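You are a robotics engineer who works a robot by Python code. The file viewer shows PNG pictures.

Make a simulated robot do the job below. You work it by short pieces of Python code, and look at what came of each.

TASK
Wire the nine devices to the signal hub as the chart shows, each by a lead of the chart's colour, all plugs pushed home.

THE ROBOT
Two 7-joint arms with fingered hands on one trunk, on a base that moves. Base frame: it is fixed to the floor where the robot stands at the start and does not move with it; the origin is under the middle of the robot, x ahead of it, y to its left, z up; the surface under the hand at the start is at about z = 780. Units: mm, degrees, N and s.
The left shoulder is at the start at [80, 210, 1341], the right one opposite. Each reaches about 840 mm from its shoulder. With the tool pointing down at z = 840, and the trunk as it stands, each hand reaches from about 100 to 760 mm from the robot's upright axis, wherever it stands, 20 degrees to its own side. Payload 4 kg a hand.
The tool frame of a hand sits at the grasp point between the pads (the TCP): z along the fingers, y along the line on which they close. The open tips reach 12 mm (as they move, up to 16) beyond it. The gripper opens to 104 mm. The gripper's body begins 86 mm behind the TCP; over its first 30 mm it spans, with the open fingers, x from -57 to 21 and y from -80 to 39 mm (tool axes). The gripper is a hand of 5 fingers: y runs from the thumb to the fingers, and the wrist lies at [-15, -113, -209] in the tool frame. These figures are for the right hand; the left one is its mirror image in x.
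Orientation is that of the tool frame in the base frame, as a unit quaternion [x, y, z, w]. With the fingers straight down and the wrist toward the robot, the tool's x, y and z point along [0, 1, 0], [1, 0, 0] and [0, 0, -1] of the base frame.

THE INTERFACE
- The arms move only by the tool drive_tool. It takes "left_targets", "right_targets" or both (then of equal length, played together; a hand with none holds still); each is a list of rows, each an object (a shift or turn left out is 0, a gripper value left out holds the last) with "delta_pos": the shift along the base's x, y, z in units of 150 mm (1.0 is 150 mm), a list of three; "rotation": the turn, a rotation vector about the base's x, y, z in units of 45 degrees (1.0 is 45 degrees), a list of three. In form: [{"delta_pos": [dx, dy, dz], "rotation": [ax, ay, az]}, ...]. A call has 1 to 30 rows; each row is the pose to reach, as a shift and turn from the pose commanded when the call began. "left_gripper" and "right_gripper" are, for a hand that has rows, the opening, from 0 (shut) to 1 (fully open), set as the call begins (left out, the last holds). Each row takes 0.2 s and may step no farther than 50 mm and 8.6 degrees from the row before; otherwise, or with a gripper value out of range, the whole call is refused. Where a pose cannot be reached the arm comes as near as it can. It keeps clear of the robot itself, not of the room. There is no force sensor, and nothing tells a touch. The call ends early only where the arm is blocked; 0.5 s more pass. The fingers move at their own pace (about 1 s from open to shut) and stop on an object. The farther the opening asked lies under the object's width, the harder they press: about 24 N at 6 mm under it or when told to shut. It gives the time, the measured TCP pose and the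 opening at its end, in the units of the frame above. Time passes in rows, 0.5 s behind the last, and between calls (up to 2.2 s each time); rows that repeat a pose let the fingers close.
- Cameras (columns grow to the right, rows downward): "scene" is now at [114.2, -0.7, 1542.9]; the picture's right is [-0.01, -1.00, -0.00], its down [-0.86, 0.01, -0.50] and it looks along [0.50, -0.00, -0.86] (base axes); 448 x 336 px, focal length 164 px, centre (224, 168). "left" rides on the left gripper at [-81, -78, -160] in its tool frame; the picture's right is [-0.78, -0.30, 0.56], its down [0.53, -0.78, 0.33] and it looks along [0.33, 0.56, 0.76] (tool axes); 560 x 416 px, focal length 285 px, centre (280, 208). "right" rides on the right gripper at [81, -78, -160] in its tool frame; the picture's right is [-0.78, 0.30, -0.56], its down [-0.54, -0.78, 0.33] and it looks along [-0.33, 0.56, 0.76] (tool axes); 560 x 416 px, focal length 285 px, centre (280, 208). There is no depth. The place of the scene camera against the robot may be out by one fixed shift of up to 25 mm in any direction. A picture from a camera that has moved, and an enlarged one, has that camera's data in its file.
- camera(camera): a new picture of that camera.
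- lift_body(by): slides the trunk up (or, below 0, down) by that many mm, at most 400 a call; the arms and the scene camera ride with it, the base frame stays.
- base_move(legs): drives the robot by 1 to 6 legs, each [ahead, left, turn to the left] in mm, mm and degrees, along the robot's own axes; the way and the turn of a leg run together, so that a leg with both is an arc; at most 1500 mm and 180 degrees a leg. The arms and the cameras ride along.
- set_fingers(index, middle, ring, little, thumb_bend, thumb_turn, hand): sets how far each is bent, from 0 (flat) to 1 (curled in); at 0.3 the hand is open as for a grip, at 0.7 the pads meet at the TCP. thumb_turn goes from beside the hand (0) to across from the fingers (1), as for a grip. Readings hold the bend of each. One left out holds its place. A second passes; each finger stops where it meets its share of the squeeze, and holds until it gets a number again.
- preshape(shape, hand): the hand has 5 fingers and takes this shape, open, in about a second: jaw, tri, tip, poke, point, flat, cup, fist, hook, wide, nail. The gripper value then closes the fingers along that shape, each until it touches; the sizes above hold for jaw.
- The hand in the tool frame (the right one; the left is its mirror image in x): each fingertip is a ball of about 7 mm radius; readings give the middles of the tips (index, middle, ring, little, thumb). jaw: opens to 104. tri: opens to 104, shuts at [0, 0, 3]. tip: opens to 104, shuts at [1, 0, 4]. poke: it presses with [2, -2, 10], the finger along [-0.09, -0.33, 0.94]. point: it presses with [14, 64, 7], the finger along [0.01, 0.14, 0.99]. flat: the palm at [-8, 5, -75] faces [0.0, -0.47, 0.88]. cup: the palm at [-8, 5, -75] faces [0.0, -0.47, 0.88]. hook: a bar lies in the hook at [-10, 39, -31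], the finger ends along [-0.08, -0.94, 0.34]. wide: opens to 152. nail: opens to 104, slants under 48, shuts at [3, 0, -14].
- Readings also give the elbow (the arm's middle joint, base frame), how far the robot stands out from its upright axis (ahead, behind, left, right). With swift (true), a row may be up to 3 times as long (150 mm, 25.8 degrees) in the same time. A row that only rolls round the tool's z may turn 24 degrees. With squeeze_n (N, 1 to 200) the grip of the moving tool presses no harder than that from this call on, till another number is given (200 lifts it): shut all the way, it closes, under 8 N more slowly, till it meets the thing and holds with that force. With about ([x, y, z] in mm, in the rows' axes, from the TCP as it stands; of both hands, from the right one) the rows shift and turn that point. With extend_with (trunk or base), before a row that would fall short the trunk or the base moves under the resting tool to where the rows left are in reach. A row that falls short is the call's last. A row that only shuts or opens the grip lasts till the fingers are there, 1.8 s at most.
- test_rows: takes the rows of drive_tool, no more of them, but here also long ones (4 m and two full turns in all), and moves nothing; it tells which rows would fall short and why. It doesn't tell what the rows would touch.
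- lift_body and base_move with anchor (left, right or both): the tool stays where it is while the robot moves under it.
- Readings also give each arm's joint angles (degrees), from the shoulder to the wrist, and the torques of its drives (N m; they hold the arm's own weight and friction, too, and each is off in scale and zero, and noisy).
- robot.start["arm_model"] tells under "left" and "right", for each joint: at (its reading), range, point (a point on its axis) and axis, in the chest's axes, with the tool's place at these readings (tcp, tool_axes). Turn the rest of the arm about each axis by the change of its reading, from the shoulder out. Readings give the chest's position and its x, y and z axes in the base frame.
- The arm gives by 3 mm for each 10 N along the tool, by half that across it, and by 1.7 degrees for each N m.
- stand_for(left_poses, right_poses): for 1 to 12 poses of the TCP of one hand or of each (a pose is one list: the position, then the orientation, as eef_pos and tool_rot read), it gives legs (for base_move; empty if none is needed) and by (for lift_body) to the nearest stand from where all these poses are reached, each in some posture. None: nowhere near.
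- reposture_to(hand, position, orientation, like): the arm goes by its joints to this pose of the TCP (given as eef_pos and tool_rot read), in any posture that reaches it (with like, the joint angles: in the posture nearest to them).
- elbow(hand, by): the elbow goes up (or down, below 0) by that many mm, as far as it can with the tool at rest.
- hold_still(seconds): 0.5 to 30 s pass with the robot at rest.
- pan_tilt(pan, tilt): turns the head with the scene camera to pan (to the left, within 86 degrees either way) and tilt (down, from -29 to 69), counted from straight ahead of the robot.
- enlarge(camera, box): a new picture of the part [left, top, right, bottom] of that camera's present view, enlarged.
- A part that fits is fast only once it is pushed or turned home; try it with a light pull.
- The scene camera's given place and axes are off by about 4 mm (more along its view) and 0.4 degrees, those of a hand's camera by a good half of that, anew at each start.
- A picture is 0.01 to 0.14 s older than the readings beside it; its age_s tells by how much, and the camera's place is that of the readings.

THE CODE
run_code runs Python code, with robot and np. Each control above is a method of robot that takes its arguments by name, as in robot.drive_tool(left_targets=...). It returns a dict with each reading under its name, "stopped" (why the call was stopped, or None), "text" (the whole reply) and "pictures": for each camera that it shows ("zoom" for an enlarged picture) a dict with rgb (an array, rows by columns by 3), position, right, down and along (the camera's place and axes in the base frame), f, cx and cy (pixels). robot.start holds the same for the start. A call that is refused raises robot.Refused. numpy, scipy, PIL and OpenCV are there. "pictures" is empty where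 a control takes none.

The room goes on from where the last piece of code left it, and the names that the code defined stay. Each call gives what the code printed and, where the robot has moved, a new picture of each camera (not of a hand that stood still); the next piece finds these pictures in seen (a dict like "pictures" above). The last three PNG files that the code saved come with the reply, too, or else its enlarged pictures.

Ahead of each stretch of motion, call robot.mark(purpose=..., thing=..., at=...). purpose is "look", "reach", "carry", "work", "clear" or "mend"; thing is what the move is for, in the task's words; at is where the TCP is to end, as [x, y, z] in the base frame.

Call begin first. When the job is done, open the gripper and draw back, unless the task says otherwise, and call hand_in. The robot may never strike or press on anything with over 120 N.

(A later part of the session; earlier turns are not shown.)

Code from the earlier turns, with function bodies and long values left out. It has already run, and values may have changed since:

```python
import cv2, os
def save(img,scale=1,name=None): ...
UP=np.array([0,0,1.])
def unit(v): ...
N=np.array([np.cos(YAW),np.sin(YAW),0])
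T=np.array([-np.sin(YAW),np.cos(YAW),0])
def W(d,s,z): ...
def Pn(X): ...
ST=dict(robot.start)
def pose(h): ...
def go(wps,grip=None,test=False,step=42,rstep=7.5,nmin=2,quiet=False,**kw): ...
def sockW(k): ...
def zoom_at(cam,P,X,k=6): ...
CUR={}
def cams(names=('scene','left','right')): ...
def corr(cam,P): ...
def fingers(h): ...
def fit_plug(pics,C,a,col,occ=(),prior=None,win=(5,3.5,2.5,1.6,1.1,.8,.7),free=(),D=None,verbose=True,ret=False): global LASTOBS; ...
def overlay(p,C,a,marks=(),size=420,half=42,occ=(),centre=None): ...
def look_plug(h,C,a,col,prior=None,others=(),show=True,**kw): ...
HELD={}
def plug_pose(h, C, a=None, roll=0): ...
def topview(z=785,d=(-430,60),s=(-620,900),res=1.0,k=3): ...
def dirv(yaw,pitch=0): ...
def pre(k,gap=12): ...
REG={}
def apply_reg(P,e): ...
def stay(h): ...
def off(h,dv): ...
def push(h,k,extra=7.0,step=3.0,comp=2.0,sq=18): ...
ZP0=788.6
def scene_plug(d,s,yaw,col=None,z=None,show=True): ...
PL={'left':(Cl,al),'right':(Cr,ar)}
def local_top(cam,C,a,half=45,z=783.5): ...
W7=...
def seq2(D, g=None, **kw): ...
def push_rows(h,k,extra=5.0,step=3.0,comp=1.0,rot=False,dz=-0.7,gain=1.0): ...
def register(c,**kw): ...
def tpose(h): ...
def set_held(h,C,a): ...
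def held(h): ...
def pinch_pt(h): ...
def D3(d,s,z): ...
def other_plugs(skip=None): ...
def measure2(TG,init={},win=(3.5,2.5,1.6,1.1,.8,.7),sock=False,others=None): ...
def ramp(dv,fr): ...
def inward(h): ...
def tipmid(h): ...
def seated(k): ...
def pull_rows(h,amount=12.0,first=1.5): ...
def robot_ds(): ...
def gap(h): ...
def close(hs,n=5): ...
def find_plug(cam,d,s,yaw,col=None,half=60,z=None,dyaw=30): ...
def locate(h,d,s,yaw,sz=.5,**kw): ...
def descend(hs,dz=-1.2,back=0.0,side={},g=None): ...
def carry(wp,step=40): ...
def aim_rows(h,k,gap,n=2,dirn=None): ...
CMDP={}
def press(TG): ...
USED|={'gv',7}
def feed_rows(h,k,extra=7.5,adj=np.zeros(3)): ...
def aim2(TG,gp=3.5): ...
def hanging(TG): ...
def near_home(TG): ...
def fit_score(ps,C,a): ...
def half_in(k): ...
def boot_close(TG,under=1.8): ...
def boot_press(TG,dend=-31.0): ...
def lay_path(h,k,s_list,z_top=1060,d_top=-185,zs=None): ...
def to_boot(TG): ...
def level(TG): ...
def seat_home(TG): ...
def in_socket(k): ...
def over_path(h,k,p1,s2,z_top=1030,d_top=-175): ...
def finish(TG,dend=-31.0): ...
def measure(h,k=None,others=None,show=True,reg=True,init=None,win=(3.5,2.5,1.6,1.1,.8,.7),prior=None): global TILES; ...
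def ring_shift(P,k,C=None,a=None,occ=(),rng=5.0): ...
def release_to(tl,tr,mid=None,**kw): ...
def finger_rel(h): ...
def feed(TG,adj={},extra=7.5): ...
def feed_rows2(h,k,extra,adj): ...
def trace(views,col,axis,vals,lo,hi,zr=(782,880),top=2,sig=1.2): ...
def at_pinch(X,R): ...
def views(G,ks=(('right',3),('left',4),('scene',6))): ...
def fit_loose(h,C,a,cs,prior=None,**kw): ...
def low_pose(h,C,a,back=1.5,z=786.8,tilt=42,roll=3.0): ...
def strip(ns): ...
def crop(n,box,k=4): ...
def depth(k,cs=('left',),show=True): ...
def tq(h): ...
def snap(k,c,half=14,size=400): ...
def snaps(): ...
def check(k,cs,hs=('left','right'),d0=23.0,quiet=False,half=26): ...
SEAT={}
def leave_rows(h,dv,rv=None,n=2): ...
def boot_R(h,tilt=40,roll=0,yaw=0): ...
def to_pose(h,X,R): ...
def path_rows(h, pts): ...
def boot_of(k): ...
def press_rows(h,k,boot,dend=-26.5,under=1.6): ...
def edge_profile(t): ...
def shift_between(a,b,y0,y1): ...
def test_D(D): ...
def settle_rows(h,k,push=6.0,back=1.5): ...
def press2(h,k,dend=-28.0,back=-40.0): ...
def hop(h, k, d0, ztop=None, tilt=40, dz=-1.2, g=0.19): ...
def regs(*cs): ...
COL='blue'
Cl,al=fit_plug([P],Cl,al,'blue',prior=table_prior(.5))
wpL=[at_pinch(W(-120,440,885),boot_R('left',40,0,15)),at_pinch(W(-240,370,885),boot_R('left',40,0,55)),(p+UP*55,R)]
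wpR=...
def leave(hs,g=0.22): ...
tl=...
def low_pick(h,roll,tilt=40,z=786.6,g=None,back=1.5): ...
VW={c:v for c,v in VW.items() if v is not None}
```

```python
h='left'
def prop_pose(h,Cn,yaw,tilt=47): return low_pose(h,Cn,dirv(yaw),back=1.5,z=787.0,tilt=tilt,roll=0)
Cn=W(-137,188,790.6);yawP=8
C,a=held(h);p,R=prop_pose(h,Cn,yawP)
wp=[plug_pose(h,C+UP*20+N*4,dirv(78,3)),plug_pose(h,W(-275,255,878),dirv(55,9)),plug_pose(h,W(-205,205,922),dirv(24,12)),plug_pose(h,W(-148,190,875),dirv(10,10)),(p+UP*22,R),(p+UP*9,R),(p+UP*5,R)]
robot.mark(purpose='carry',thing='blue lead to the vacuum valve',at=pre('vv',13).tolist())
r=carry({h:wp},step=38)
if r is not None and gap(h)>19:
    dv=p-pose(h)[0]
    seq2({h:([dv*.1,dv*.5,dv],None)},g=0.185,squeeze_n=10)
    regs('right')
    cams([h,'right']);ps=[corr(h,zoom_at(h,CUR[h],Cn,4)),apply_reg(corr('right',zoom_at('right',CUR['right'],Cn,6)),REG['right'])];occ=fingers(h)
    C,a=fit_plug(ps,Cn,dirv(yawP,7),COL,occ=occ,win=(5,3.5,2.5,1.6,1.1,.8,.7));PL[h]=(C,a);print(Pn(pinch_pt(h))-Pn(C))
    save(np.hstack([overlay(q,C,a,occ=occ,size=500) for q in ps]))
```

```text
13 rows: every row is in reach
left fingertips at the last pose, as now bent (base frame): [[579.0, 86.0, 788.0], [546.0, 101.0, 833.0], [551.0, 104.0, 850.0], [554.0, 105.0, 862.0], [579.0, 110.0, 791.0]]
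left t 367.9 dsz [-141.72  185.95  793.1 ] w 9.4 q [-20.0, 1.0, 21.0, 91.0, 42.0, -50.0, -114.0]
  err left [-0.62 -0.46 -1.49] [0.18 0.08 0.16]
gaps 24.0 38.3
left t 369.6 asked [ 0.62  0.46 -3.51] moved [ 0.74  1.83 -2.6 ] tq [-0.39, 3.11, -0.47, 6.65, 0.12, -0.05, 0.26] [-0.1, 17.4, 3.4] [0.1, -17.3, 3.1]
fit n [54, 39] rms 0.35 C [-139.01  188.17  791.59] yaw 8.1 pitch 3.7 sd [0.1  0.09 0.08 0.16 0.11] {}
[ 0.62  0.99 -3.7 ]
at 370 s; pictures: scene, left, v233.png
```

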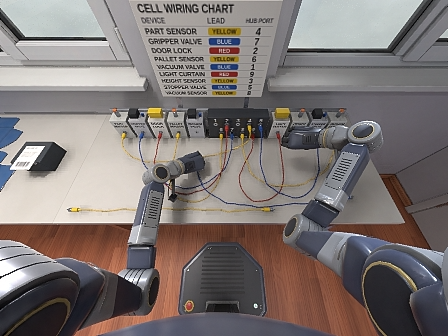

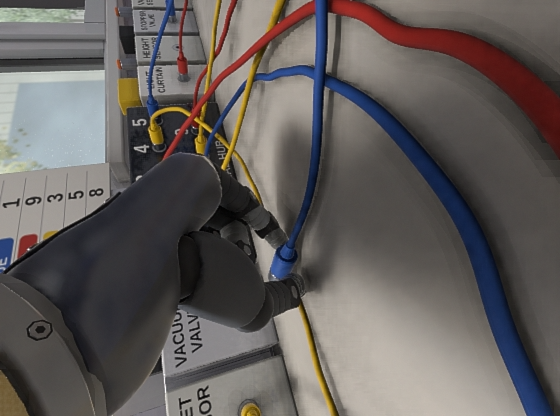

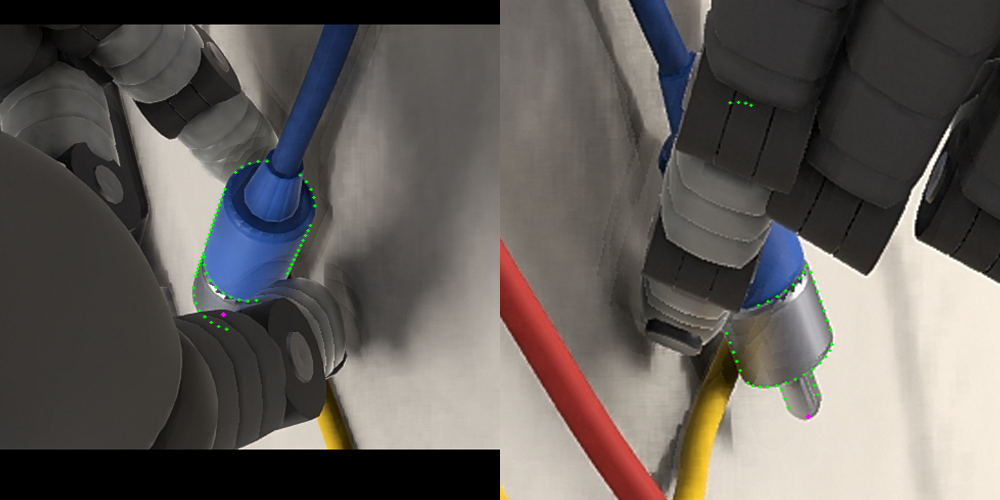

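```python
def deep_close(h,back=1.3):
    C,a=PL[h];ah=unit(a-UP*a[2]);e=C-ah*back-pinch_pt(h);dv=e-UP*(e@UP)+UP*0.3
    seq2({h:([dv,dv,dv,dv],None)},g=0,squeeze_n=10);print('gap',gap(h))
    p,R=pose(h);F=np.array(ST[h+'_fingertips']);c=R.T@(C-p);c[1]=(F[0][1]+F[4][1])/2+0.3;HELD[h]=(c,R.T@a)
def aim_feed(h,k):
    TG={h:k};measure2(TG,win=W7);finger_rel(h)
    Ch,ah=held(h);e=Pn(Ch+ah*32)-Pn(sockW(k))
    if not(gap(h)>20.5 and -19<e[0]<-4 and np.hypot(e[1],e[2])<12): print('odd');return False
    robot.mark(purpose='work',thing=f'{COL} plug into {NAME[k]}',at=(sockW(k)-N*27).tolist())
    seq2({h:aim_rows(h,k,3.0,dirn=dirv(0,1))});measure2(TG);finger_rel(h)
    Ch,ah=held(h);e=Pn(Ch+ah*32)-Pn(sockW(k))
    if not(np.hypot(e[1],e[2])<4.2 and e[0]<-0.8 and gap(h)>20.5): print('aim off');return False
    ok=feed(TG,extra=5.0);print('fed',ok);return ok
NAME={'vv':'the vacuum valve',1:'hub port 1',3:'hub port 3','hs':'the height sensor'}
deep_close(h)
if 21<gap(h)<27:
    C,a=held(h)
    carry({h:[plug_pose(h,C+UP*16+N*6,dirv(7,4)),plug_pose(h,W(-90,191,822),dirv(3,2)),plug_pose(h,pre('vv',12))]},step=30)
    ok=aim_feed(h,'vv')
```

```text
left t 370.9 asked [-1.91 -1.18  0.3 ] moved [-1.42 -2.64  0.7 ] tq [-0.48, 2.34, -0.14, 7.21, 0.05, -0.02, 0.3] [-0.4, 11.7, 4.3] [0.1, -12.3, 2.7]
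gap 24.0
3 rows: every row is in reach
left fingertips at the last pose, as now bent (base frame): [[670.0, 78.0, 819.0], [642.0, 97.0, 867.0], [648.0, 100.0, 884.0], [652.0, 99.0, 896.0], [673.0, 102.0, 821.0]]
left t 373.0 dsz [-48.14 194.41 821.1 ] w 9.5 q [-12.0, 26.0, 25.0, 71.0, 38.0, -68.0, -124.0]
  err left [-0.32  1.92 -4.79] [ 0.12 -0.13  0.04]
gaps 24.2 38.3
  left vv ring [-0.56  0.03] 0.94 score 70/[34, 44] yaw 4.0 pitch 1.0 in tool [2.55 0.3  1.7 ] TIP [-13.19   3.83  -3.87] body [-45.11   1.62  -4.44] pinch [-45.54   2.92  -7.71]
left finger mid: along -1.4 up -3.6 left 0.5 gap 24.2 in-hand tilt 42.1
left t 373.7 asked [10.15 -1.41  3.88] moved [10.15 -3.63  5.8 ] tq [-0.32, 8.66, -1.09, 8.04, 0.58, 0.15, 0.18] [-1.2, 12.0, 3.8] [-0.7, -12.2, 3.1]
  left vv ring [-0.69  0.1 ] 0.91 score 74/[32, 48] yaw 1.2 pitch 1.0 in tool [ 2.3  -1.73  2.62] TIP [-2.42  0.44  1.09] body [-34.4   -0.23   0.51] pinch [-35.32  -0.88  -1.92]
left finger mid: along -2.0 up -2.8 left -1.4 gap 24.2 in-hand tilt 41.8
left t 375.2 asked [12.91  1.1  -1.03] moved [ 9.89  0.78 -2.5 ] tq [0.39, 11.54, -0.86, 8.82, 0.65, 1.4, 0.04] [-0.4, 10.3, 4.4] [-2.6, -12.0, 2.1]
  left vv ring [-0.49 -0.04] 0.88 score 58/[36, 28] yaw 0.8 pitch 1.1 in tool [-0.02 -0.46 -1.27] TIP [ 3.06  0.05 -0.13] body [-28.93  -0.41  -0.73] pinch [-25.44  -0.1   -4.43]
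left finger mid: along 1.9 up -4.4 left 0.2 gap 22.3 in-hand tilt 41.6
fed False
at 375 s; pictures: scene, left, v234.png, v235.png, v236.png
```

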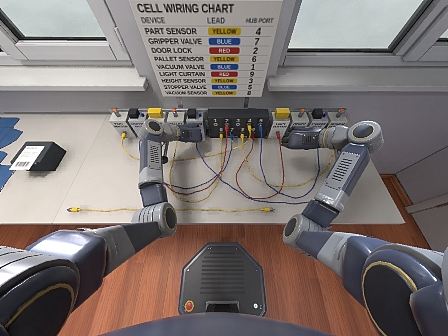

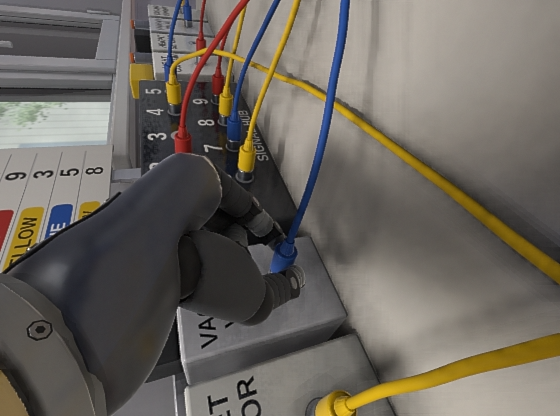

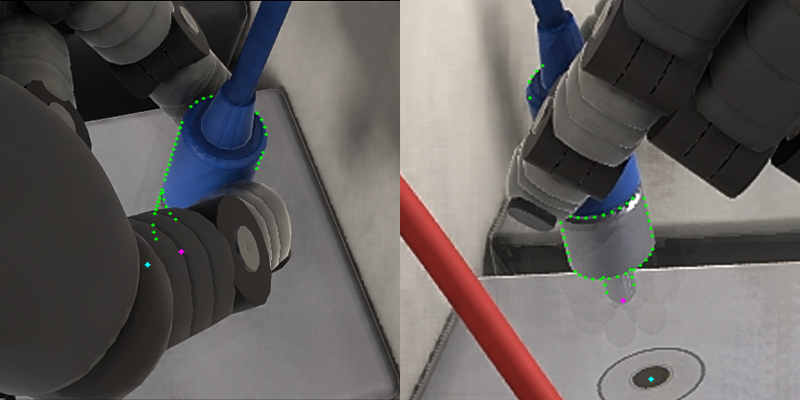

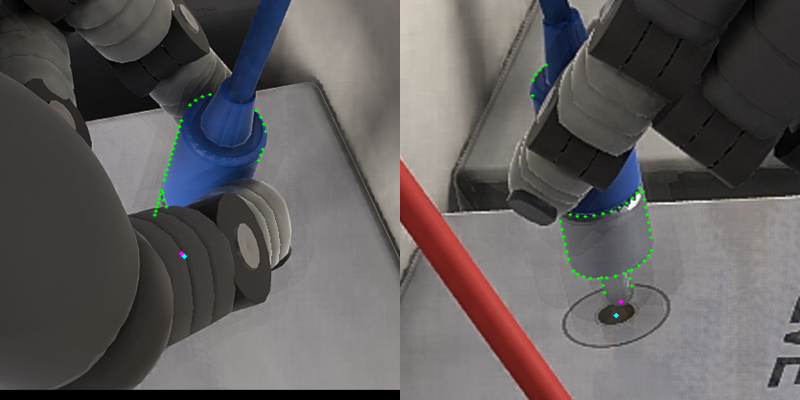

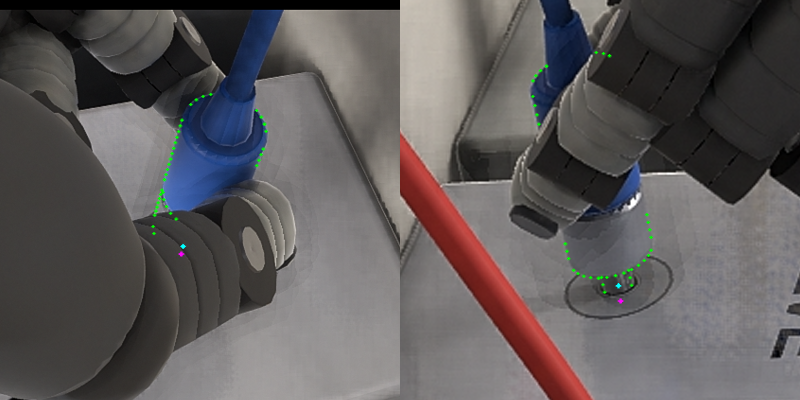

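```python
TG={'left':'vv'};k='vv'
seq2({h:([N*2.5+UP*.6,N*5+UP*1.2],None)});CMDP[h]=CMDP[h]+N*5+UP*1.2
measure2(TG,init={h:(sockW(k)-N*27.5-UP*.6,dirv(0,1))},win=W7);finger_rel(h)
```

```text
left t 375.9 asked [ 5.  -0.   1.2] moved [ 3.91 -1.13 -0.4 ] tq [0.35, 13.22, -0.67, 10.36, 0.82, 2.52, -0.12] [-0.4, 10.3, 4.4] [-2.6, -12.0, 2.1]
  left vv ring [-0.22  0.04] 0.87 score 56/[36, 26] yaw 1.6 pitch -0.2 in tool [-0.75 -1.22 -3.  ] TIP [ 5.32  0.23 -0.43] body [-26.67  -0.66  -0.34] pinch [-21.54  -1.25  -4.84]
left finger mid: along 3.6 up -5.1 left -0.7 gap 22.3 in-hand tilt 42.5
at 376 s; pictures: scene, left, v237.png
```

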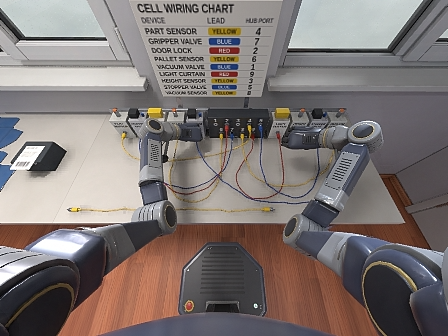

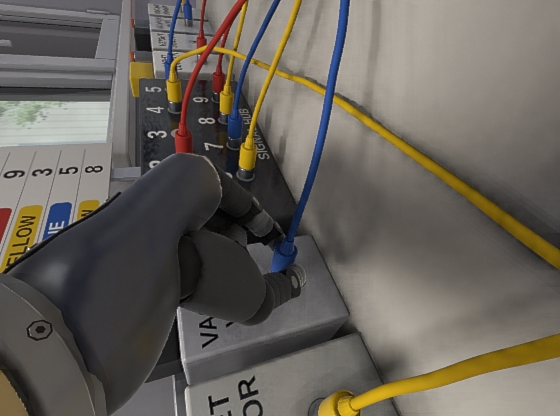

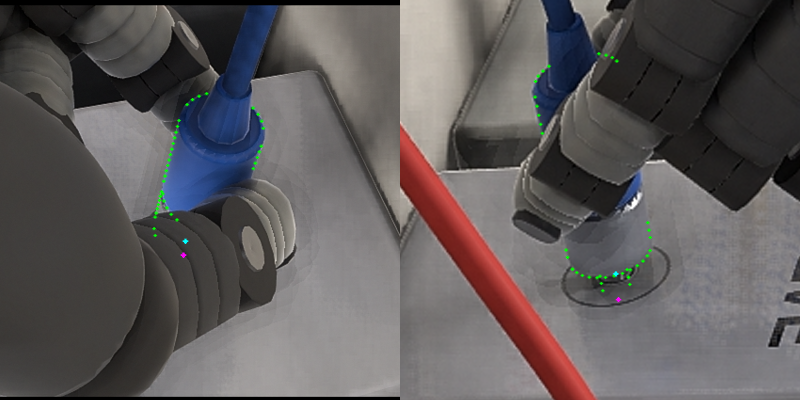

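```python
def seat2(h,k,obs):
    TG={h:k};USED.add(k)
    robot.mark(purpose='work',thing=f'press the {COL} plug home in {NAME[k]}',at=(sockW(k)-N*38).tolist())
    to_boot(TG)
    if not hanging(TG): print('not hanging');return False
    boot_close(TG,under=1.2)
    if not level(TG): print('not level');return False
    C,a=held(h);SEAT[k]=(C,a,ST['t']);print('finger offset',Pn(pinch_pt(h))-Pn(C-a*19))
    P,_=press2(h,k,dend=-27.5);seq2({h:(P,None)})
    regs();tl=check(k,[obs]);print(Pn(pinch_pt(h))-Pn(sockW(k)),gap(h));save(np.hstack(tl+[snap(k,obs)[:400,:400]]))
    return True
ok=seat2(h,'vv','right')
```

```text
left t 377.0 asked [-28.59  -0.4   -3.26] moved [-25.23   1.65  -0.3 ] tq [-0.42, 9.0, -0.87, 7.8, 0.54, 0.18, 0.24] [0.0, 17.5, 2.5] [-1.7, -17.3, 1.6]
  left vv ring [-0.15  0.04] 0.85 score 72/[24, 57] yaw 0.8 pitch -1.2 in tool [19.2   0.61 10.74] TIP [4.64 0.07 0.06] body [-27.35  -0.4    0.7 ] pinch [-46.7    1.16  -5.83]
left t 378.5 asked [ 0.35 -1.16  5.23] moved [ 1.48 -1.8   4.1 ] tq [-0.58, 8.94, -0.78, 8.38, 0.55, 0.6, 0.22] [-1.4, 6.3, 5.8] [0.0, -9.7, 4.0]
  left vv ring [-0.23  0.14] 0.88 score 56/[2, 59] yaw 1.2 pitch -0.2 in tool [14.44 -1.62 14.76] TIP [ 4.61 -0.06 -0.12] body [-27.38  -0.72  -0.03] pinch [-45.5   -1.41  -0.5 ]
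finger offset [ 0.88 -0.3  -0.52]
left t 380.0 asked [ 5.5   0.84 -0.03] moved [5.17 2.6  0.  ] tq [-0.17, 8.99, -0.08, 8.64, 0.41, 0.61, 0.24] [-1.4, 6.3, 5.8] [-2.2, -8.6, 3.8]
vv  r:0.83 body [-22.76   0.17  -0.53] n [54]
[-40.28   1.77  -1.81] 14.899999999999999
at 380 s; pictures: scene, left, v238.png, v239.png, v240.png
```

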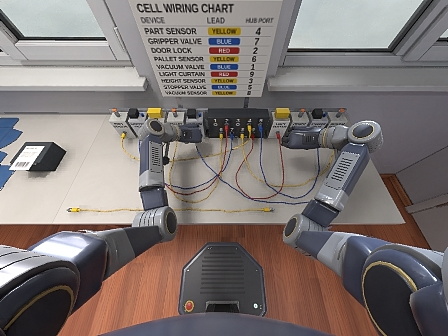

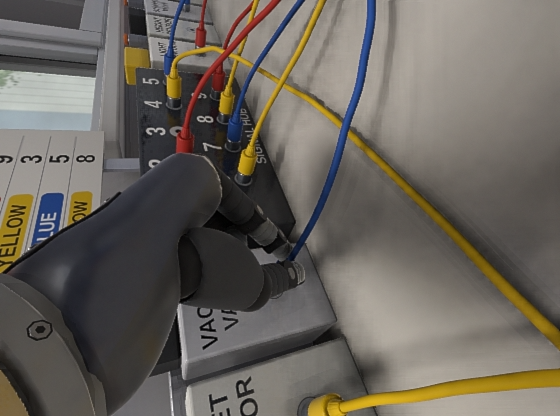

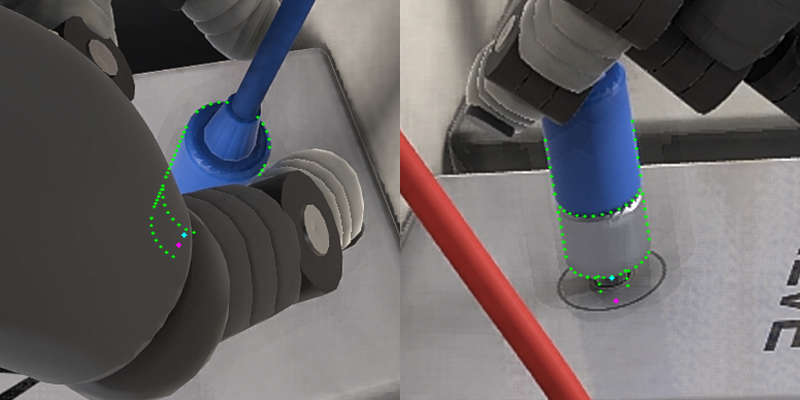

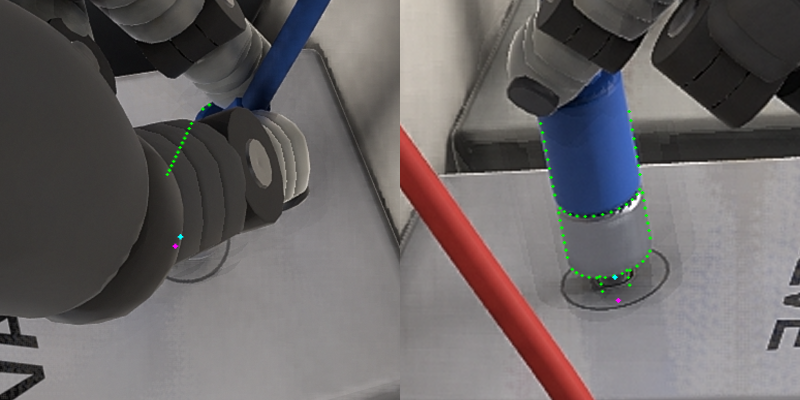

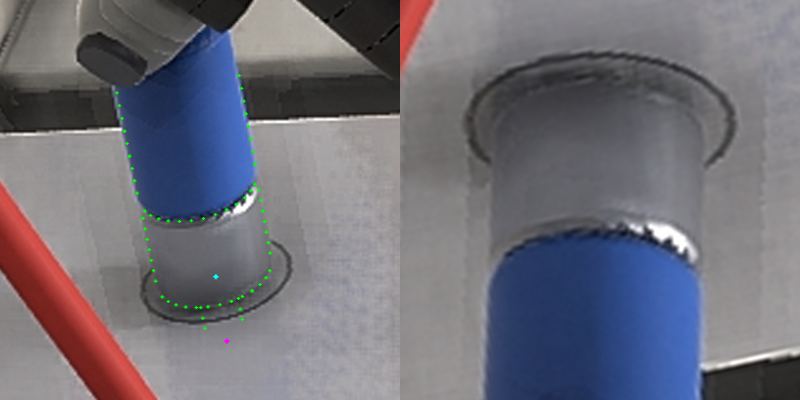

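```python
def pull_check(h,k,obs,amt=4.5):
    d0=(SEAT[k][0]-sockW(k))@N
    seq2({h:([-N*amt*.6,-N*amt],None)});regs(obs);check(k,[obs]);d1=(SEAT[k][0]-sockW(k))@N
    e=SEAT[k][0]-sockW(k);lat=-UP*(e@UP)*1.2
    if d1<-22.65: P=[N*(amt+2)+lat*.6,N*(amt+10)+lat,N*(amt+12)+lat,N*(amt+5)+lat,N*(amt-.3)+lat*.8]
    else: P=[N*(amt-.3)]
    seq2({h:(P,None)});regs();tl=check(k,[obs]);save(np.hstack(tl+[snap(k,obs)[:400,:400]]));print('pull moved it',round(d0-d1,2),gap(h))
pull_check(h,'vv','right')
Cr,ar=None,None
save(topview(d=(-430,20),s=(-620,760),res=0.9))
```

```text
left t 380.7 asked [-4.5  0.   0. ] moved [-1.55 -1.14  2.  ] tq [-0.76, 7.26, -0.93, 7.06, 0.42, -1.0, 0.49] [-1.4, 6.3, 5.8] [0.4, -9.2, 4.1]
vv  r:0.82 body [-23.23   0.24   0.66] n [60]
left t 382.6 asked [ 4.2   0.   -0.63] moved [ 0.78  0.22 -1.2 ] tq [-0.11, 8.09, -0.76, 7.81, 0.42, -0.31, 0.28] [-1.4, 6.3, 5.8] [-1.3, -9.0, 3.5]
vv  r:0.78 body [-23.15   0.16   0.  ] n [58]
pull moved it 0.47 15.3
at 383 s; pictures: scene, v241.png, v242.png
```

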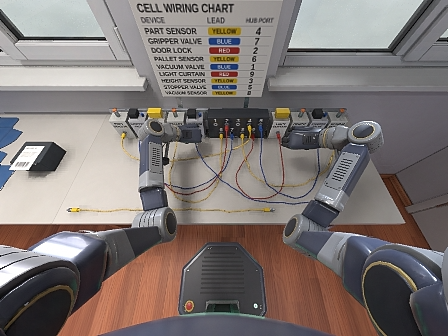

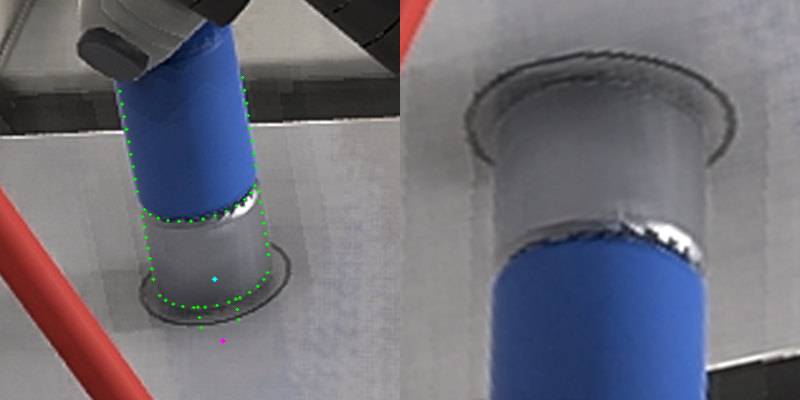

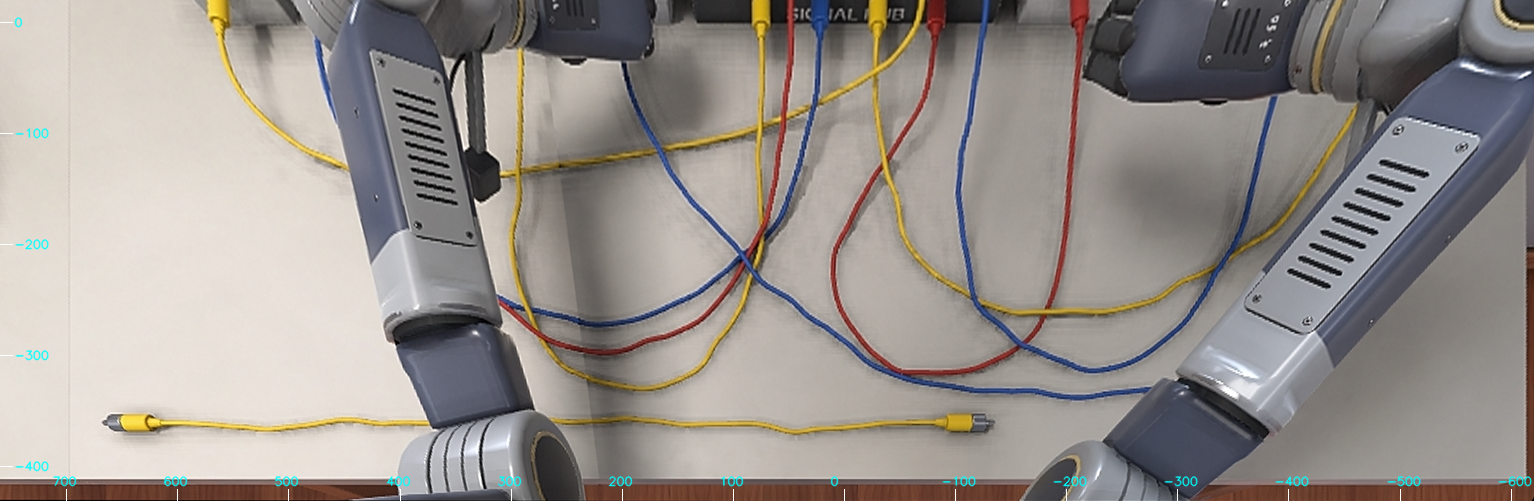

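```python
seq2({h:([N*6,N*12+UP*.3,N*17+UP*.6,N*17+UP*.6,N*9+UP*.3,N*3],None)});regs();tl=check('vv',['right']);save(np.hstack(tl+[snap('vv','right')[:400,:400]]));print(gap(h),Pn(pinch_pt(h))-Pn(sockW('vv')))
```

```text
left t 384.1 asked [ 3. -0.  0.] moved [ 2.63 -0.01 -1.3 ] tq [0.05, 9.44, -0.14, 8.95, 0.39, 1.18, 0.05] [-1.4, 6.3, 5.8] [-1.5, -9.5, 4.8]
vv  r:0.81 body [-22.73   0.24  -0.62] n [52]
15.8 [-38.98   0.47  -2.58]
at 384 s; pictures: scene, v243.png
```

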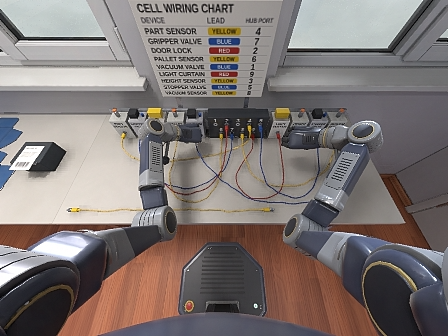

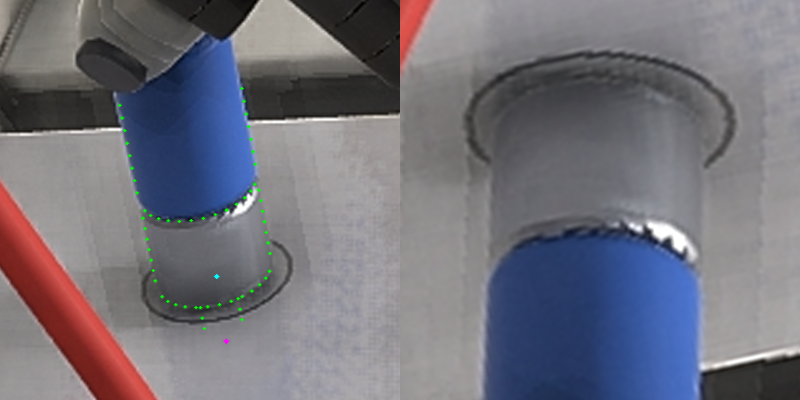

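```python
pr,Rr=low_pose('right',W(-320,-385,ZP0),dirv(-84),back=1.0,z=786.8,tilt=40,roll=0)
robot.mark(purpose='reach',thing='blue lead for the vacuum valve (right plug)',at=pr.tolist())
leave(['left'],0.23)
Rl=boot_R('left',40,0,0)
wp={'left':[at_pinch(W(-80,230,885),Rl),at_pinch(W(-100,320,905),Rl),at_pinch(W(-110,385,910),Rl)],
    'right':[at_pinch(W(-185,-255,905),boot_R('right',40,0,-25)),at_pinch(W(-262,-335,890),boot_R('right',40,0,-58)),(pr+UP*62,Rr)]}
t=go(wp,test=True)
if 'every row' in t['text']:
    go(wp,grip={'right':0.24})
    tl=locate('right',-320,-385,-85,half=50);regs('left','scene');tl+=[cv2.resize(x,(420,420)) for x in check('vv',['left','scene'])];save(np.hstack(tl))
    save(topview(d=(-430,20),s=(-620,760),res=0.9))
```

```text
left t 386.4 asked [-9. -0. 16.] moved [-7.91  0.12 16.  ] tq [-0.5, 9.1, -1.16, 7.9, 0.44, 0.31, 0.26] [-0.1, 18.5, 4.0] [0.0, -20.6, 2.8]
12 rows: every row is in reach
left fingertips at the last pose, as now bent (base frame): [[634.0, 269.0, 911.0], [611.0, 296.0, 956.0], [620.0, 298.0, 972.0], [624.0, 298.0, 984.0], [640.0, 308.0, 911.0]]
right fingertips at the last pose, as now bent (base frame): [[334.0, -440.0, 848.0], [314.0, -413.0, 893.0], [309.0, -420.0, 910.0], [308.0, -424.0, 922.0], [296.0, -438.0, 849.0]]
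left t 390.0 dsz [-112.51  384.43  912.8 ] w 25.8 q [12.0, 34.0, 30.0, 81.0, 37.0, -105.0, -130.0]
right t 390.0 dsz [-320.49 -381.98  852.7 ] w 24.1 q [18.0, -17.0, 21.0, 118.0, 8.0, -50.0, -57.0]
  err left [-0.06  0.43 -0.11] [ 0.02  0.   -0.2 ]
  err right [-1.13 -0.51  0.99] [-0.13 -0.14  0.05]
found 1.0 [-322.  -379.   788.6]
fit n [67] rms 0.35 C [-322.33 -380.11  788.16] yaw -83.1 pitch -0.3 sd [0.2  0.52 0.4  0.14 0.15] {}
  in tool [43.15 -1.8  48.02] axis [-0.761, 0.015, 0.649] tips [-0.1 18.   4.3] [ -0.6 -20.3   3.1]
vv  l:0.89 s:0.78 body [-22.49   0.49  -0.27] n [72, 75]
at 390 s; pictures: scene, right, left, v244.png, v245.png
```

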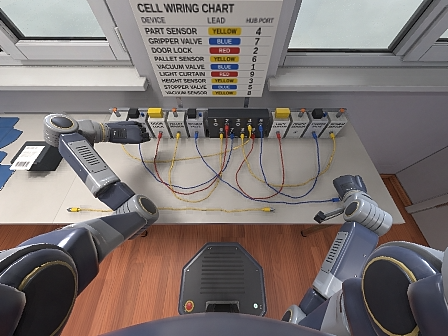

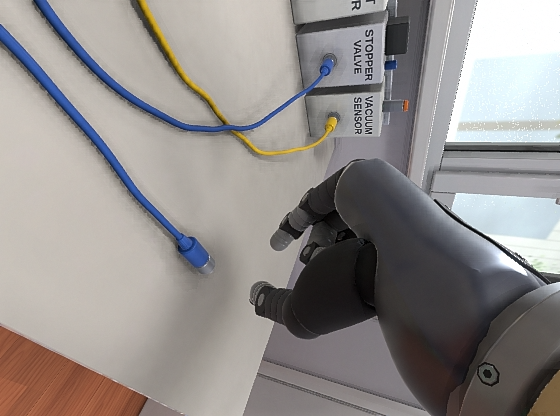

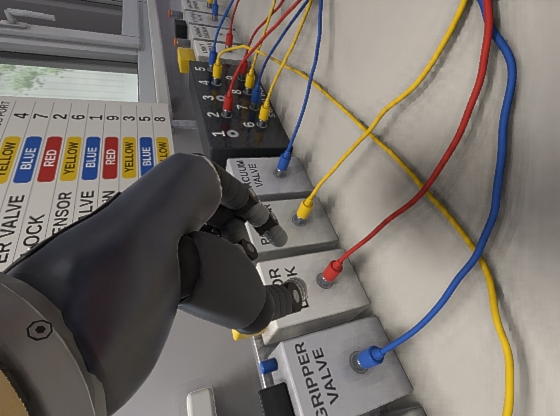

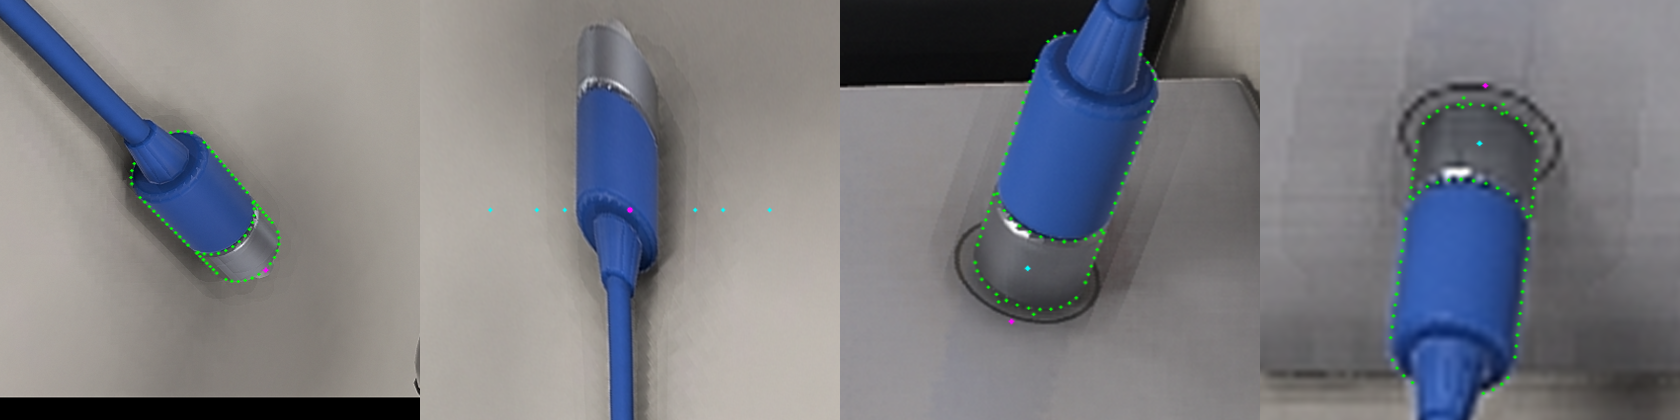

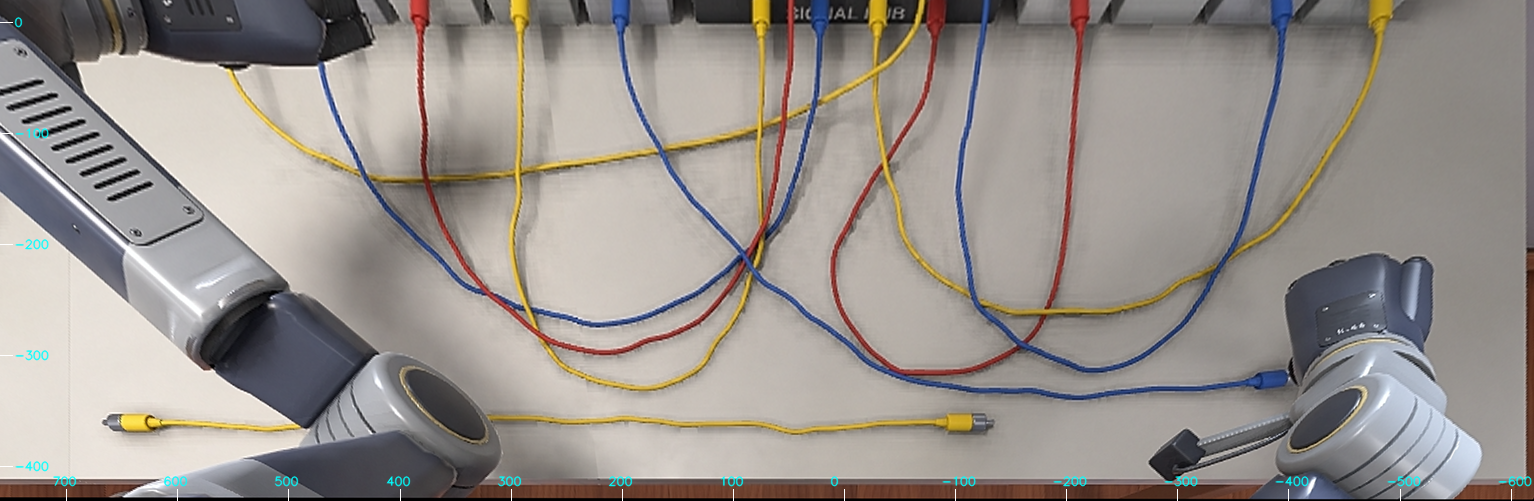

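```python
h='right'
regs('scene');VW={'scene':apply_reg(corr('scene',zoom_at('scene',CUR['scene'],W(-260,-240,783),6)),REG['scene'])}
o=trace(VW,'yellow','s',[-215,-230,-245,-260,-275],-285,-230,(783.2,783.6),top=1)
dP=o[-245][0][0];sl=(o[-260][0][0]-o[-230][0][0])/30;yawP=np.degrees(np.arctan(sl));print(dP,yawP)
Cn=W(dP,-245,790.6)-dirv(yawP)*14;p,R=prop_pose(h,Cn,yawP,tilt=45)
t=go({h:[at_pinch(W(-305,-340,825),boot_R(h,40,0,-50)),(p+UP*25,R),(p,R)]},test=True)
if 'every row' in t['text']: low_pick(h,roll=0,z=787.6)
```

```text
yellow s -215 [(np.float64(-258.8), np.float64(783.2), [1.0])]
yellow s -230 [(np.float64(-259.2), np.float64(783.2), [1.0])]
yellow s -245 [(np.float64(-257.8), np.float64(783.2), [1.0])]
yellow s -260 [(np.float64(-254.2), np.float64(783.2), [1.0])]
yellow s -275 [(np.float64(-250.2), np.float64(783.2), [1.0])]
-257.8 9.462322208025617
14 rows: every row is in reach
right fingertips at the last pose, as now bent (base frame): [[382.0, -291.0, 786.0], [352.0, -314.0, 827.0], [358.0, -318.0, 846.0], [361.0, -318.0, 858.0], [382.0, -330.0, 786.0]]
right t 391.1 dsz [-321.86 -374.9   791.1 ] w 24.5 q [17.0, -20.0, 18.0, 109.0, 6.0, -36.0, -55.0]
  err right [-0.06  1.17  0.59] [-0.31 -0.31 -0.36]
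fit n [67] rms 0.44 C [-321.75 -378.81  787.62] yaw -81.7 pitch -1.0 sd [0.39 0.96 0.41 0.21 0.21] {}
  in tool [-0.72 -0.35  5.18] axis [-0.75, 0.031, 0.66] tips [ 0.3 20.2  4. ] [ -0.3 -21.    3.6]
pinch-plug [-0.81  1.36  0.58]
right t 392.4 dsz [-320.73 -374.33  791.9 ] w 5.7 q [17.0, -20.0, 18.0, 109.0, 7.0, -36.0, -55.0]
fit n [40] rms 0.43 C [-316.78 -379.13  787.93] yaw -82.4 pitch -1.3 sd [0.63 1.37 0.6  0.36 0.3 ] {}
  in tool [-1.42  3.32  6.43] axis [-0.748, 0.012, 0.663] tips [ 0.3 13.1  5.3] [  0.1 -11.5   3.2]
  gap 24.6
[array([-307.31, -375.93,  787.76]), array([-331.89, -377.67,  789.3 ])]
at 392 s; pictures: scene, right, v246.png
```

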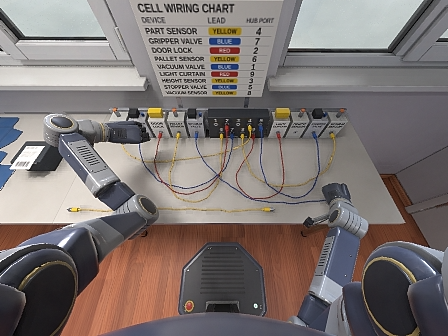

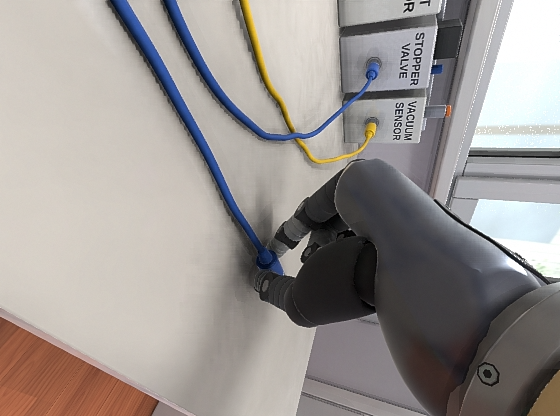

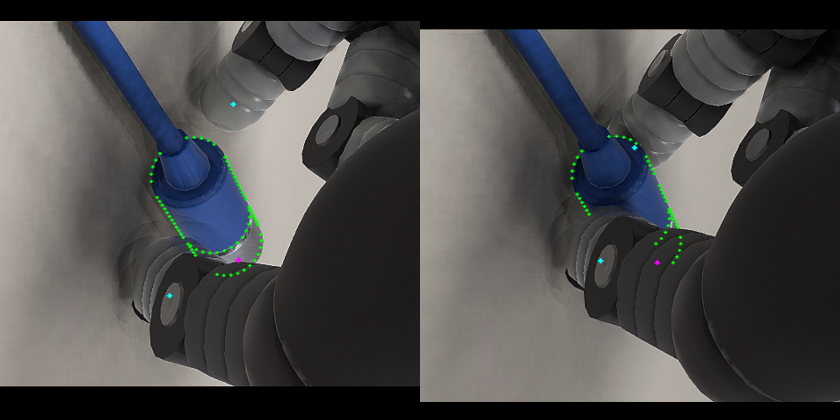

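```python
def prop(h,Cn,yawP,wp,tilt=45,obs=('scene',)):
    p,R=prop_pose(h,Cn,yawP,tilt=tilt)
    r=carry({h:wp+[(p+UP*22,R),(p+UP*9,R),(p+UP*5,R)]},step=36)
    if r is None or gap(h)<19: print('not held');return False
    dv=p-pose(h)[0]
    seq2({h:([dv*.1,dv*.5,dv],None)},g=0.185,squeeze_n=10)
    regs(*obs);cams([h]+list(obs));ps=[corr(h,zoom_at(h,CUR[h],Cn,4))]+[apply_reg(corr(c,zoom_at(c,CUR[c],Cn,6)),REG[c]) for c in obs];ps=[q for q in ps if q is not None];occ=fingers(h)
    C,a=fit_plug(ps[:1],Cn,dirv(yawP,6),COL,occ=occ,win=(5,3.5,2.5,1.6,1.1,.8,.7),prior=lambda C,a:[(C[2]-790.9)/0.8]);PL[h]=(C,a);print(Pn(pinch_pt(h))-Pn(C))
    save(np.hstack([overlay(q,C,a,occ=occ,size=500) for q in ps]));return True
C,a=held(h)
robot.mark(purpose='carry',thing='blue lead to hub port 1',at=pre(1,13).tolist())
prop(h,Cn,yawP,[plug_pose(h,C+UP*20+N*3+T*6,dirv(-76,3)),plug_pose(h,W(-298,-325,832),dirv(-45,6)),plug_pose(h,W(-278,-268,828),dirv(-6,6))])
```

```text
13 rows: every row is in reach
right fingertips at the last pose, as now bent (base frame): [[382.0, -299.0, 788.0], [349.0, -315.0, 833.0], [355.0, -319.0, 851.0], [359.0, -320.0, 863.0], [381.0, -323.0, 790.0]]
right t 395.5 dsz [-277.11 -249.22  795.6 ] w 3.5 q [-62.0, -21.0, 95.0, 87.0, 76.0, -89.0, -149.0]
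  err right [-1.21 -2.22  0.91] [-0.11 -0.03 -0.31]
gaps 39.1 25.1
right t 397.4 asked [ 1.21  2.22 -5.91] moved [ 1.02  3.29 -5.9 ] tq [-0.52, -4.28, 1.15, 2.36, -0.21, 0.07, 0.19] [0.2, 15.2, 4.2] [-1.7, -17.8, 2.0]
fit n [54] rms 0.50 C [-266.26 -243.67  790.94] yaw 15.9 pitch 4.1 sd [1.36 0.62 0.44 0.2  0.24] {}
[-7.01 -2.82 -3.91]
at 397 s; pictures: scene, right, v247.png
```

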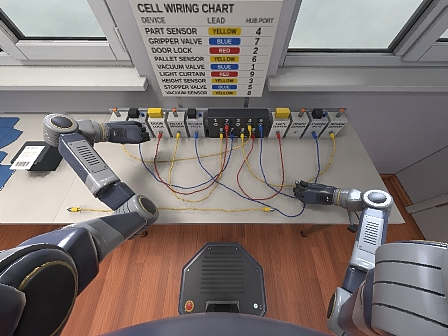

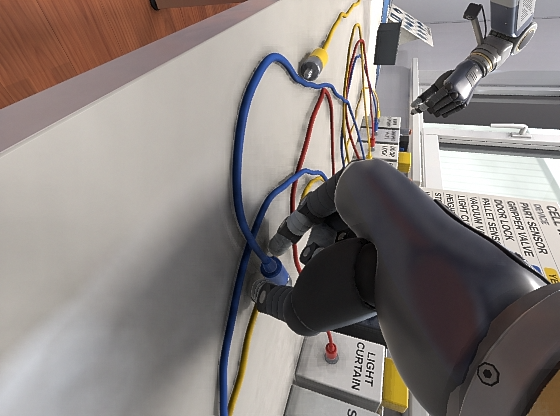

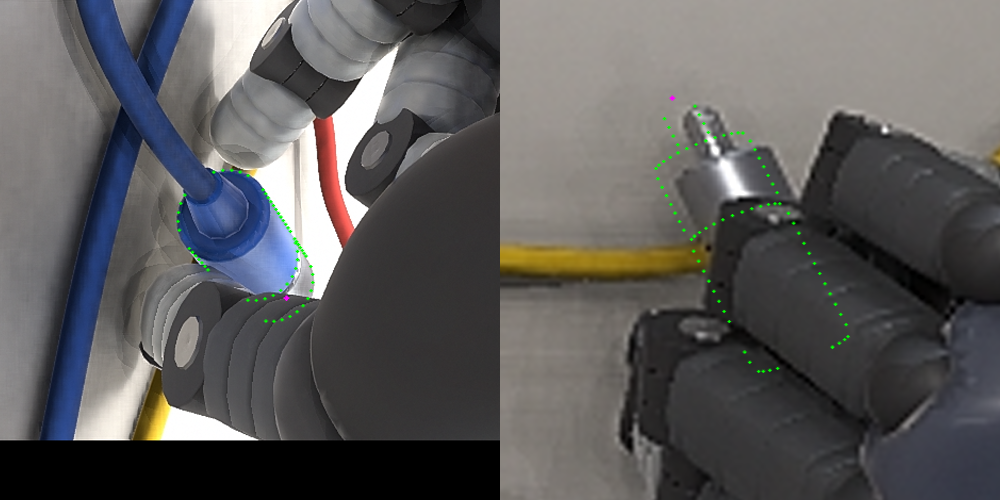

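```python
cams([h,'scene']);ps=[corr(h,zoom_at(h,CUR[h],Cn,4)),apply_reg(corr('scene',zoom_at('scene',CUR['scene'],Cn,6)),REG['scene'])]
C0=PL[h][0]+D3(-3,-2.2,0.5);C,a=fit_plug(ps,C0,PL[h][1],COL,occ=fingers(h),win=(2.5,1.6,1.1,.8,.7));PL[h]=(C,a);print(Pn(pinch_pt(h))-Pn(C))
deep_close(h,back=1.5)
C,a=held(h)
wp1=[plug_pose(h,C+UP*28+N*6,dirv(13,7)),plug_pose(h,W(-240,-205,905),dirv(12,12)),plug_pose(h,W(-195,-80,1010),dirv(10,15)),plug_pose(h,W(-165,55,1030),dirv(4,14)),plug_pose(h,W(-100,100,945),dirv(0,6)),plug_pose(h,pre(1,13)+UP*2)]
t=go({h:wp1},test=True)
```

```text
fit n [56, 18] rms 0.62 C [-264.65 -242.54  790.29] yaw 16.2 pitch 4.3 sd [0.33 0.17 0.14 0.16 0.16] {}
[-8.62 -3.96 -3.27]
right t 398.7 asked [7.18 3.54 0.3 ] moved [6.37 4.7  1.6 ] tq [0.8, -4.73, 1.85, 2.7, -0.48, 0.46, 0.13] [1.4, 11.0, 4.3] [-0.1, -10.5, 2.5]
gap 21.5
17 rows: right hand would fall short: row 9, 10, 11, 12, 13, 14, 15, 16, 17 (row 9: joint 1 at its end (1 is at the shoulder); short by 16.0 mm and 1.0 degrees; another posture of the arm reaches the last pose; with extend_with the robot looks for a place from which the rows are in reach)
right fingertips at the last pose, as now bent (base frame): [[661.0, 7.0, 871.0], [629.0, 2.0, 921.0], [634.0, -4.0, 937.0], [638.0, -6.0, 949.0], [654.0, -15.0, 873.0]]
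at 399 s; pictures: scene, right, 3305_zoom.png, 3306_zoom.png
```

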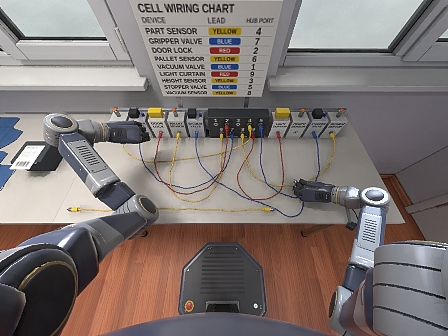

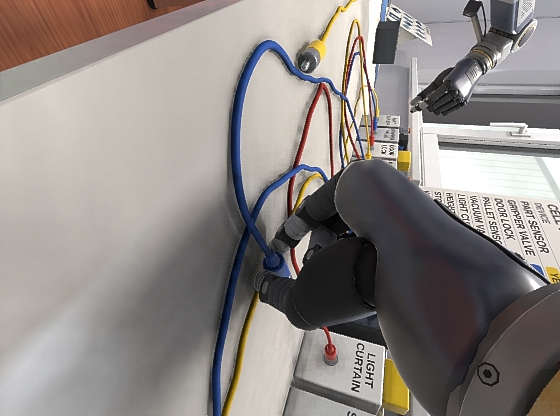

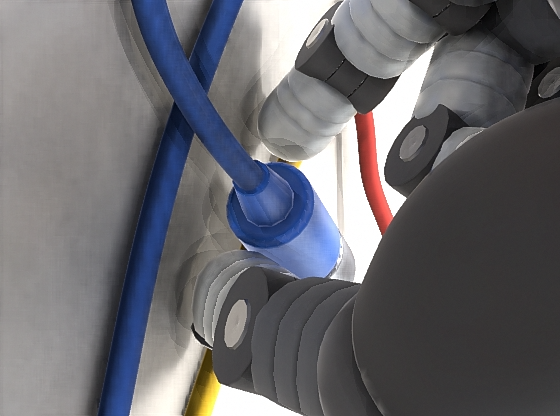

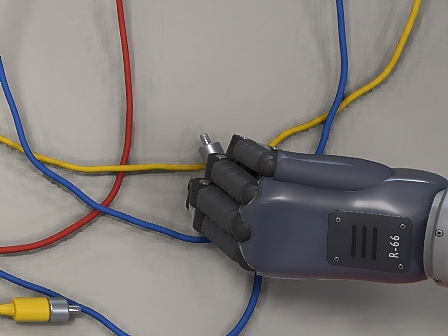

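```python
print(ST['right_joint angles'] if 'right_joint angles' in ST else [k_ for k_ in ST]);print(ST.get('right_elbow'))
print([j['range'] for j in robot.start['arm_model']['right']['joints']] if 'joints' in robot.start['arm_model']['right'] else robot.start['arm_model']['right'].keys())
C,a=held(h)
V={}
V['fwd']=[plug_pose(h,C+UP*28+N*6,dirv(10,7)),plug_pose(h,W(-200,-225,895),dirv(0,10)),plug_pose(h,W(-135,-130,965),dirv(-8,12)),plug_pose(h,W(-125,30,990),dirv(-6,12)),plug_pose(h,W(-95,100,940),dirv(0,6)),plug_pose(h,pre(1,13)+UP*2)]
V['yaw']=[plug_pose(h,C+UP*28+N*6,dirv(5,7)),plug_pose(h,W(-225,-215,895),dirv(-20,10)),plug_pose(h,W(-180,-100,985),dirv(-25,12)),plug_pose(h,W(-150,45,1010),dirv(-12,12)),plug_pose(h,W(-95,100,940),dirv(0,6)),plug_pose(h,pre(1,13)+UP*2)]
for n,w in V.items(): print(n);t=go({h:w},test=True)
Cf,af,tl=look_plug(h,C,a,COL);save(tl[0])
```

```text
[-64.5, -20.3, 95.3, 86.6, 76.1, -87.4, -148.9]
[17.5, -235.4, 936.4]
dict_keys(['at', 'range', 'point', 'axis', 'slides', 'tcp', 'tool_axes'])
fwd
15 rows: right hand would fall short: row 8, 9, 10, 11, 12, 13, 14, 15 (row 8: joint 1 at its end (1 is at the shoulder); short by 35.0 mm and 0.0 degrees; another posture of the arm reaches the last pose; with extend_with the robot looks for a place from which the rows are in reach)
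right fingertips at the last pose, as now bent (base frame): [[661.0, 7.0, 871.0], [629.0, 2.0, 921.0], [634.0, -4.0, 937.0], [638.0, -6.0, 949.0], [654.0, -15.0, 873.0]]
yaw
18 rows: every row is in reach
right fingertips at the last pose, as now bent (base frame): [[661.0, 7.0, 871.0], [629.0, 2.0, 921.0], [634.0, -4.0, 937.0], [638.0, -6.0, 949.0], [654.0, -15.0, 873.0]]
fit n [29] rms 0.28 C [-253.43 -232.07  790.19] yaw 5.3 pitch 8.1 sd [3.97 2.12 1.29 0.96 0.71] {}
  in tool [-11.62   6.39  13.21] axis [-0.798, -0.07, 0.599] tips [ 1.4 11.   4.3] [ -0.1 -10.5   2.5]
at 399 s; pictures: scene, v248.png
```

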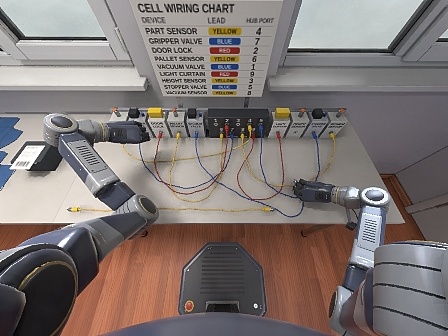

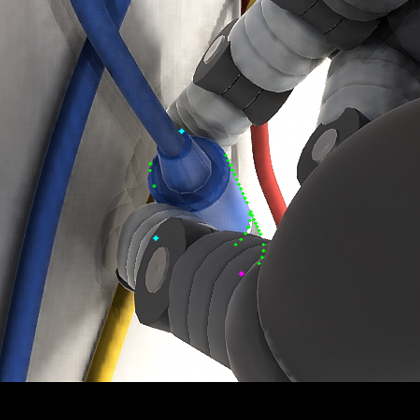

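```python
HELD[h]=(np.array([-5.1,0.3,3.0]),unit(np.array([-.745,0,.667])));C,a=held(h)
wp=[plug_pose(h,C+UP*28+N*6,dirv(3,7)),plug_pose(h,W(-225,-215,895),dirv(-22,10)),plug_pose(h,W(-180,-100,985),dirv(-27,12)),plug_pose(h,W(-150,45,1010),dirv(-14,12)),plug_pose(h,W(-95,100,940),dirv(-2,6)),plug_pose(h,pre(1,14)+UP*1)]
r=carry({h:wp},step=40)
if r is not None:
    TG={h:1};measure2(TG,win=W7);finger_rel(h)
    save(topview(d=(-430,20),s=(-620,760),res=0.9))
```

```text
17 rows: every row is in reach
right fingertips at the last pose, as now bent (base frame): [[657.0, 8.0, 867.0], [625.0, -1.0, 917.0], [631.0, -6.0, 933.0], [635.0, -7.0, 945.0], [653.0, -15.0, 870.0]]
right t 403.4 dsz [-50.13  97.73 870.7 ] w 9.3 q [-32.0, 32.0, 23.0, 73.0, 22.0, -62.0, -101.0]
  err right [ 1.67 -1.97 -5.16] [-0.52  0.28  0.02]
gaps 39.1 23.6
  right 1 ring [0.09 0.07] 1.00 score 72/[40, 45] yaw 2.2 pitch 4.1 in tool [-5.85  1.68  2.24] TIP [-12.38   0.65  -0.82] body [-44.27  -0.57  -3.14] pinch [-47.61  -3.3   -8.16]
right finger mid: along -4.1 up -4.9 left -2.4 gap 23.6 in-hand tilt 37.4
at 403 s; pictures: scene, right, v249.png, v250.png
```

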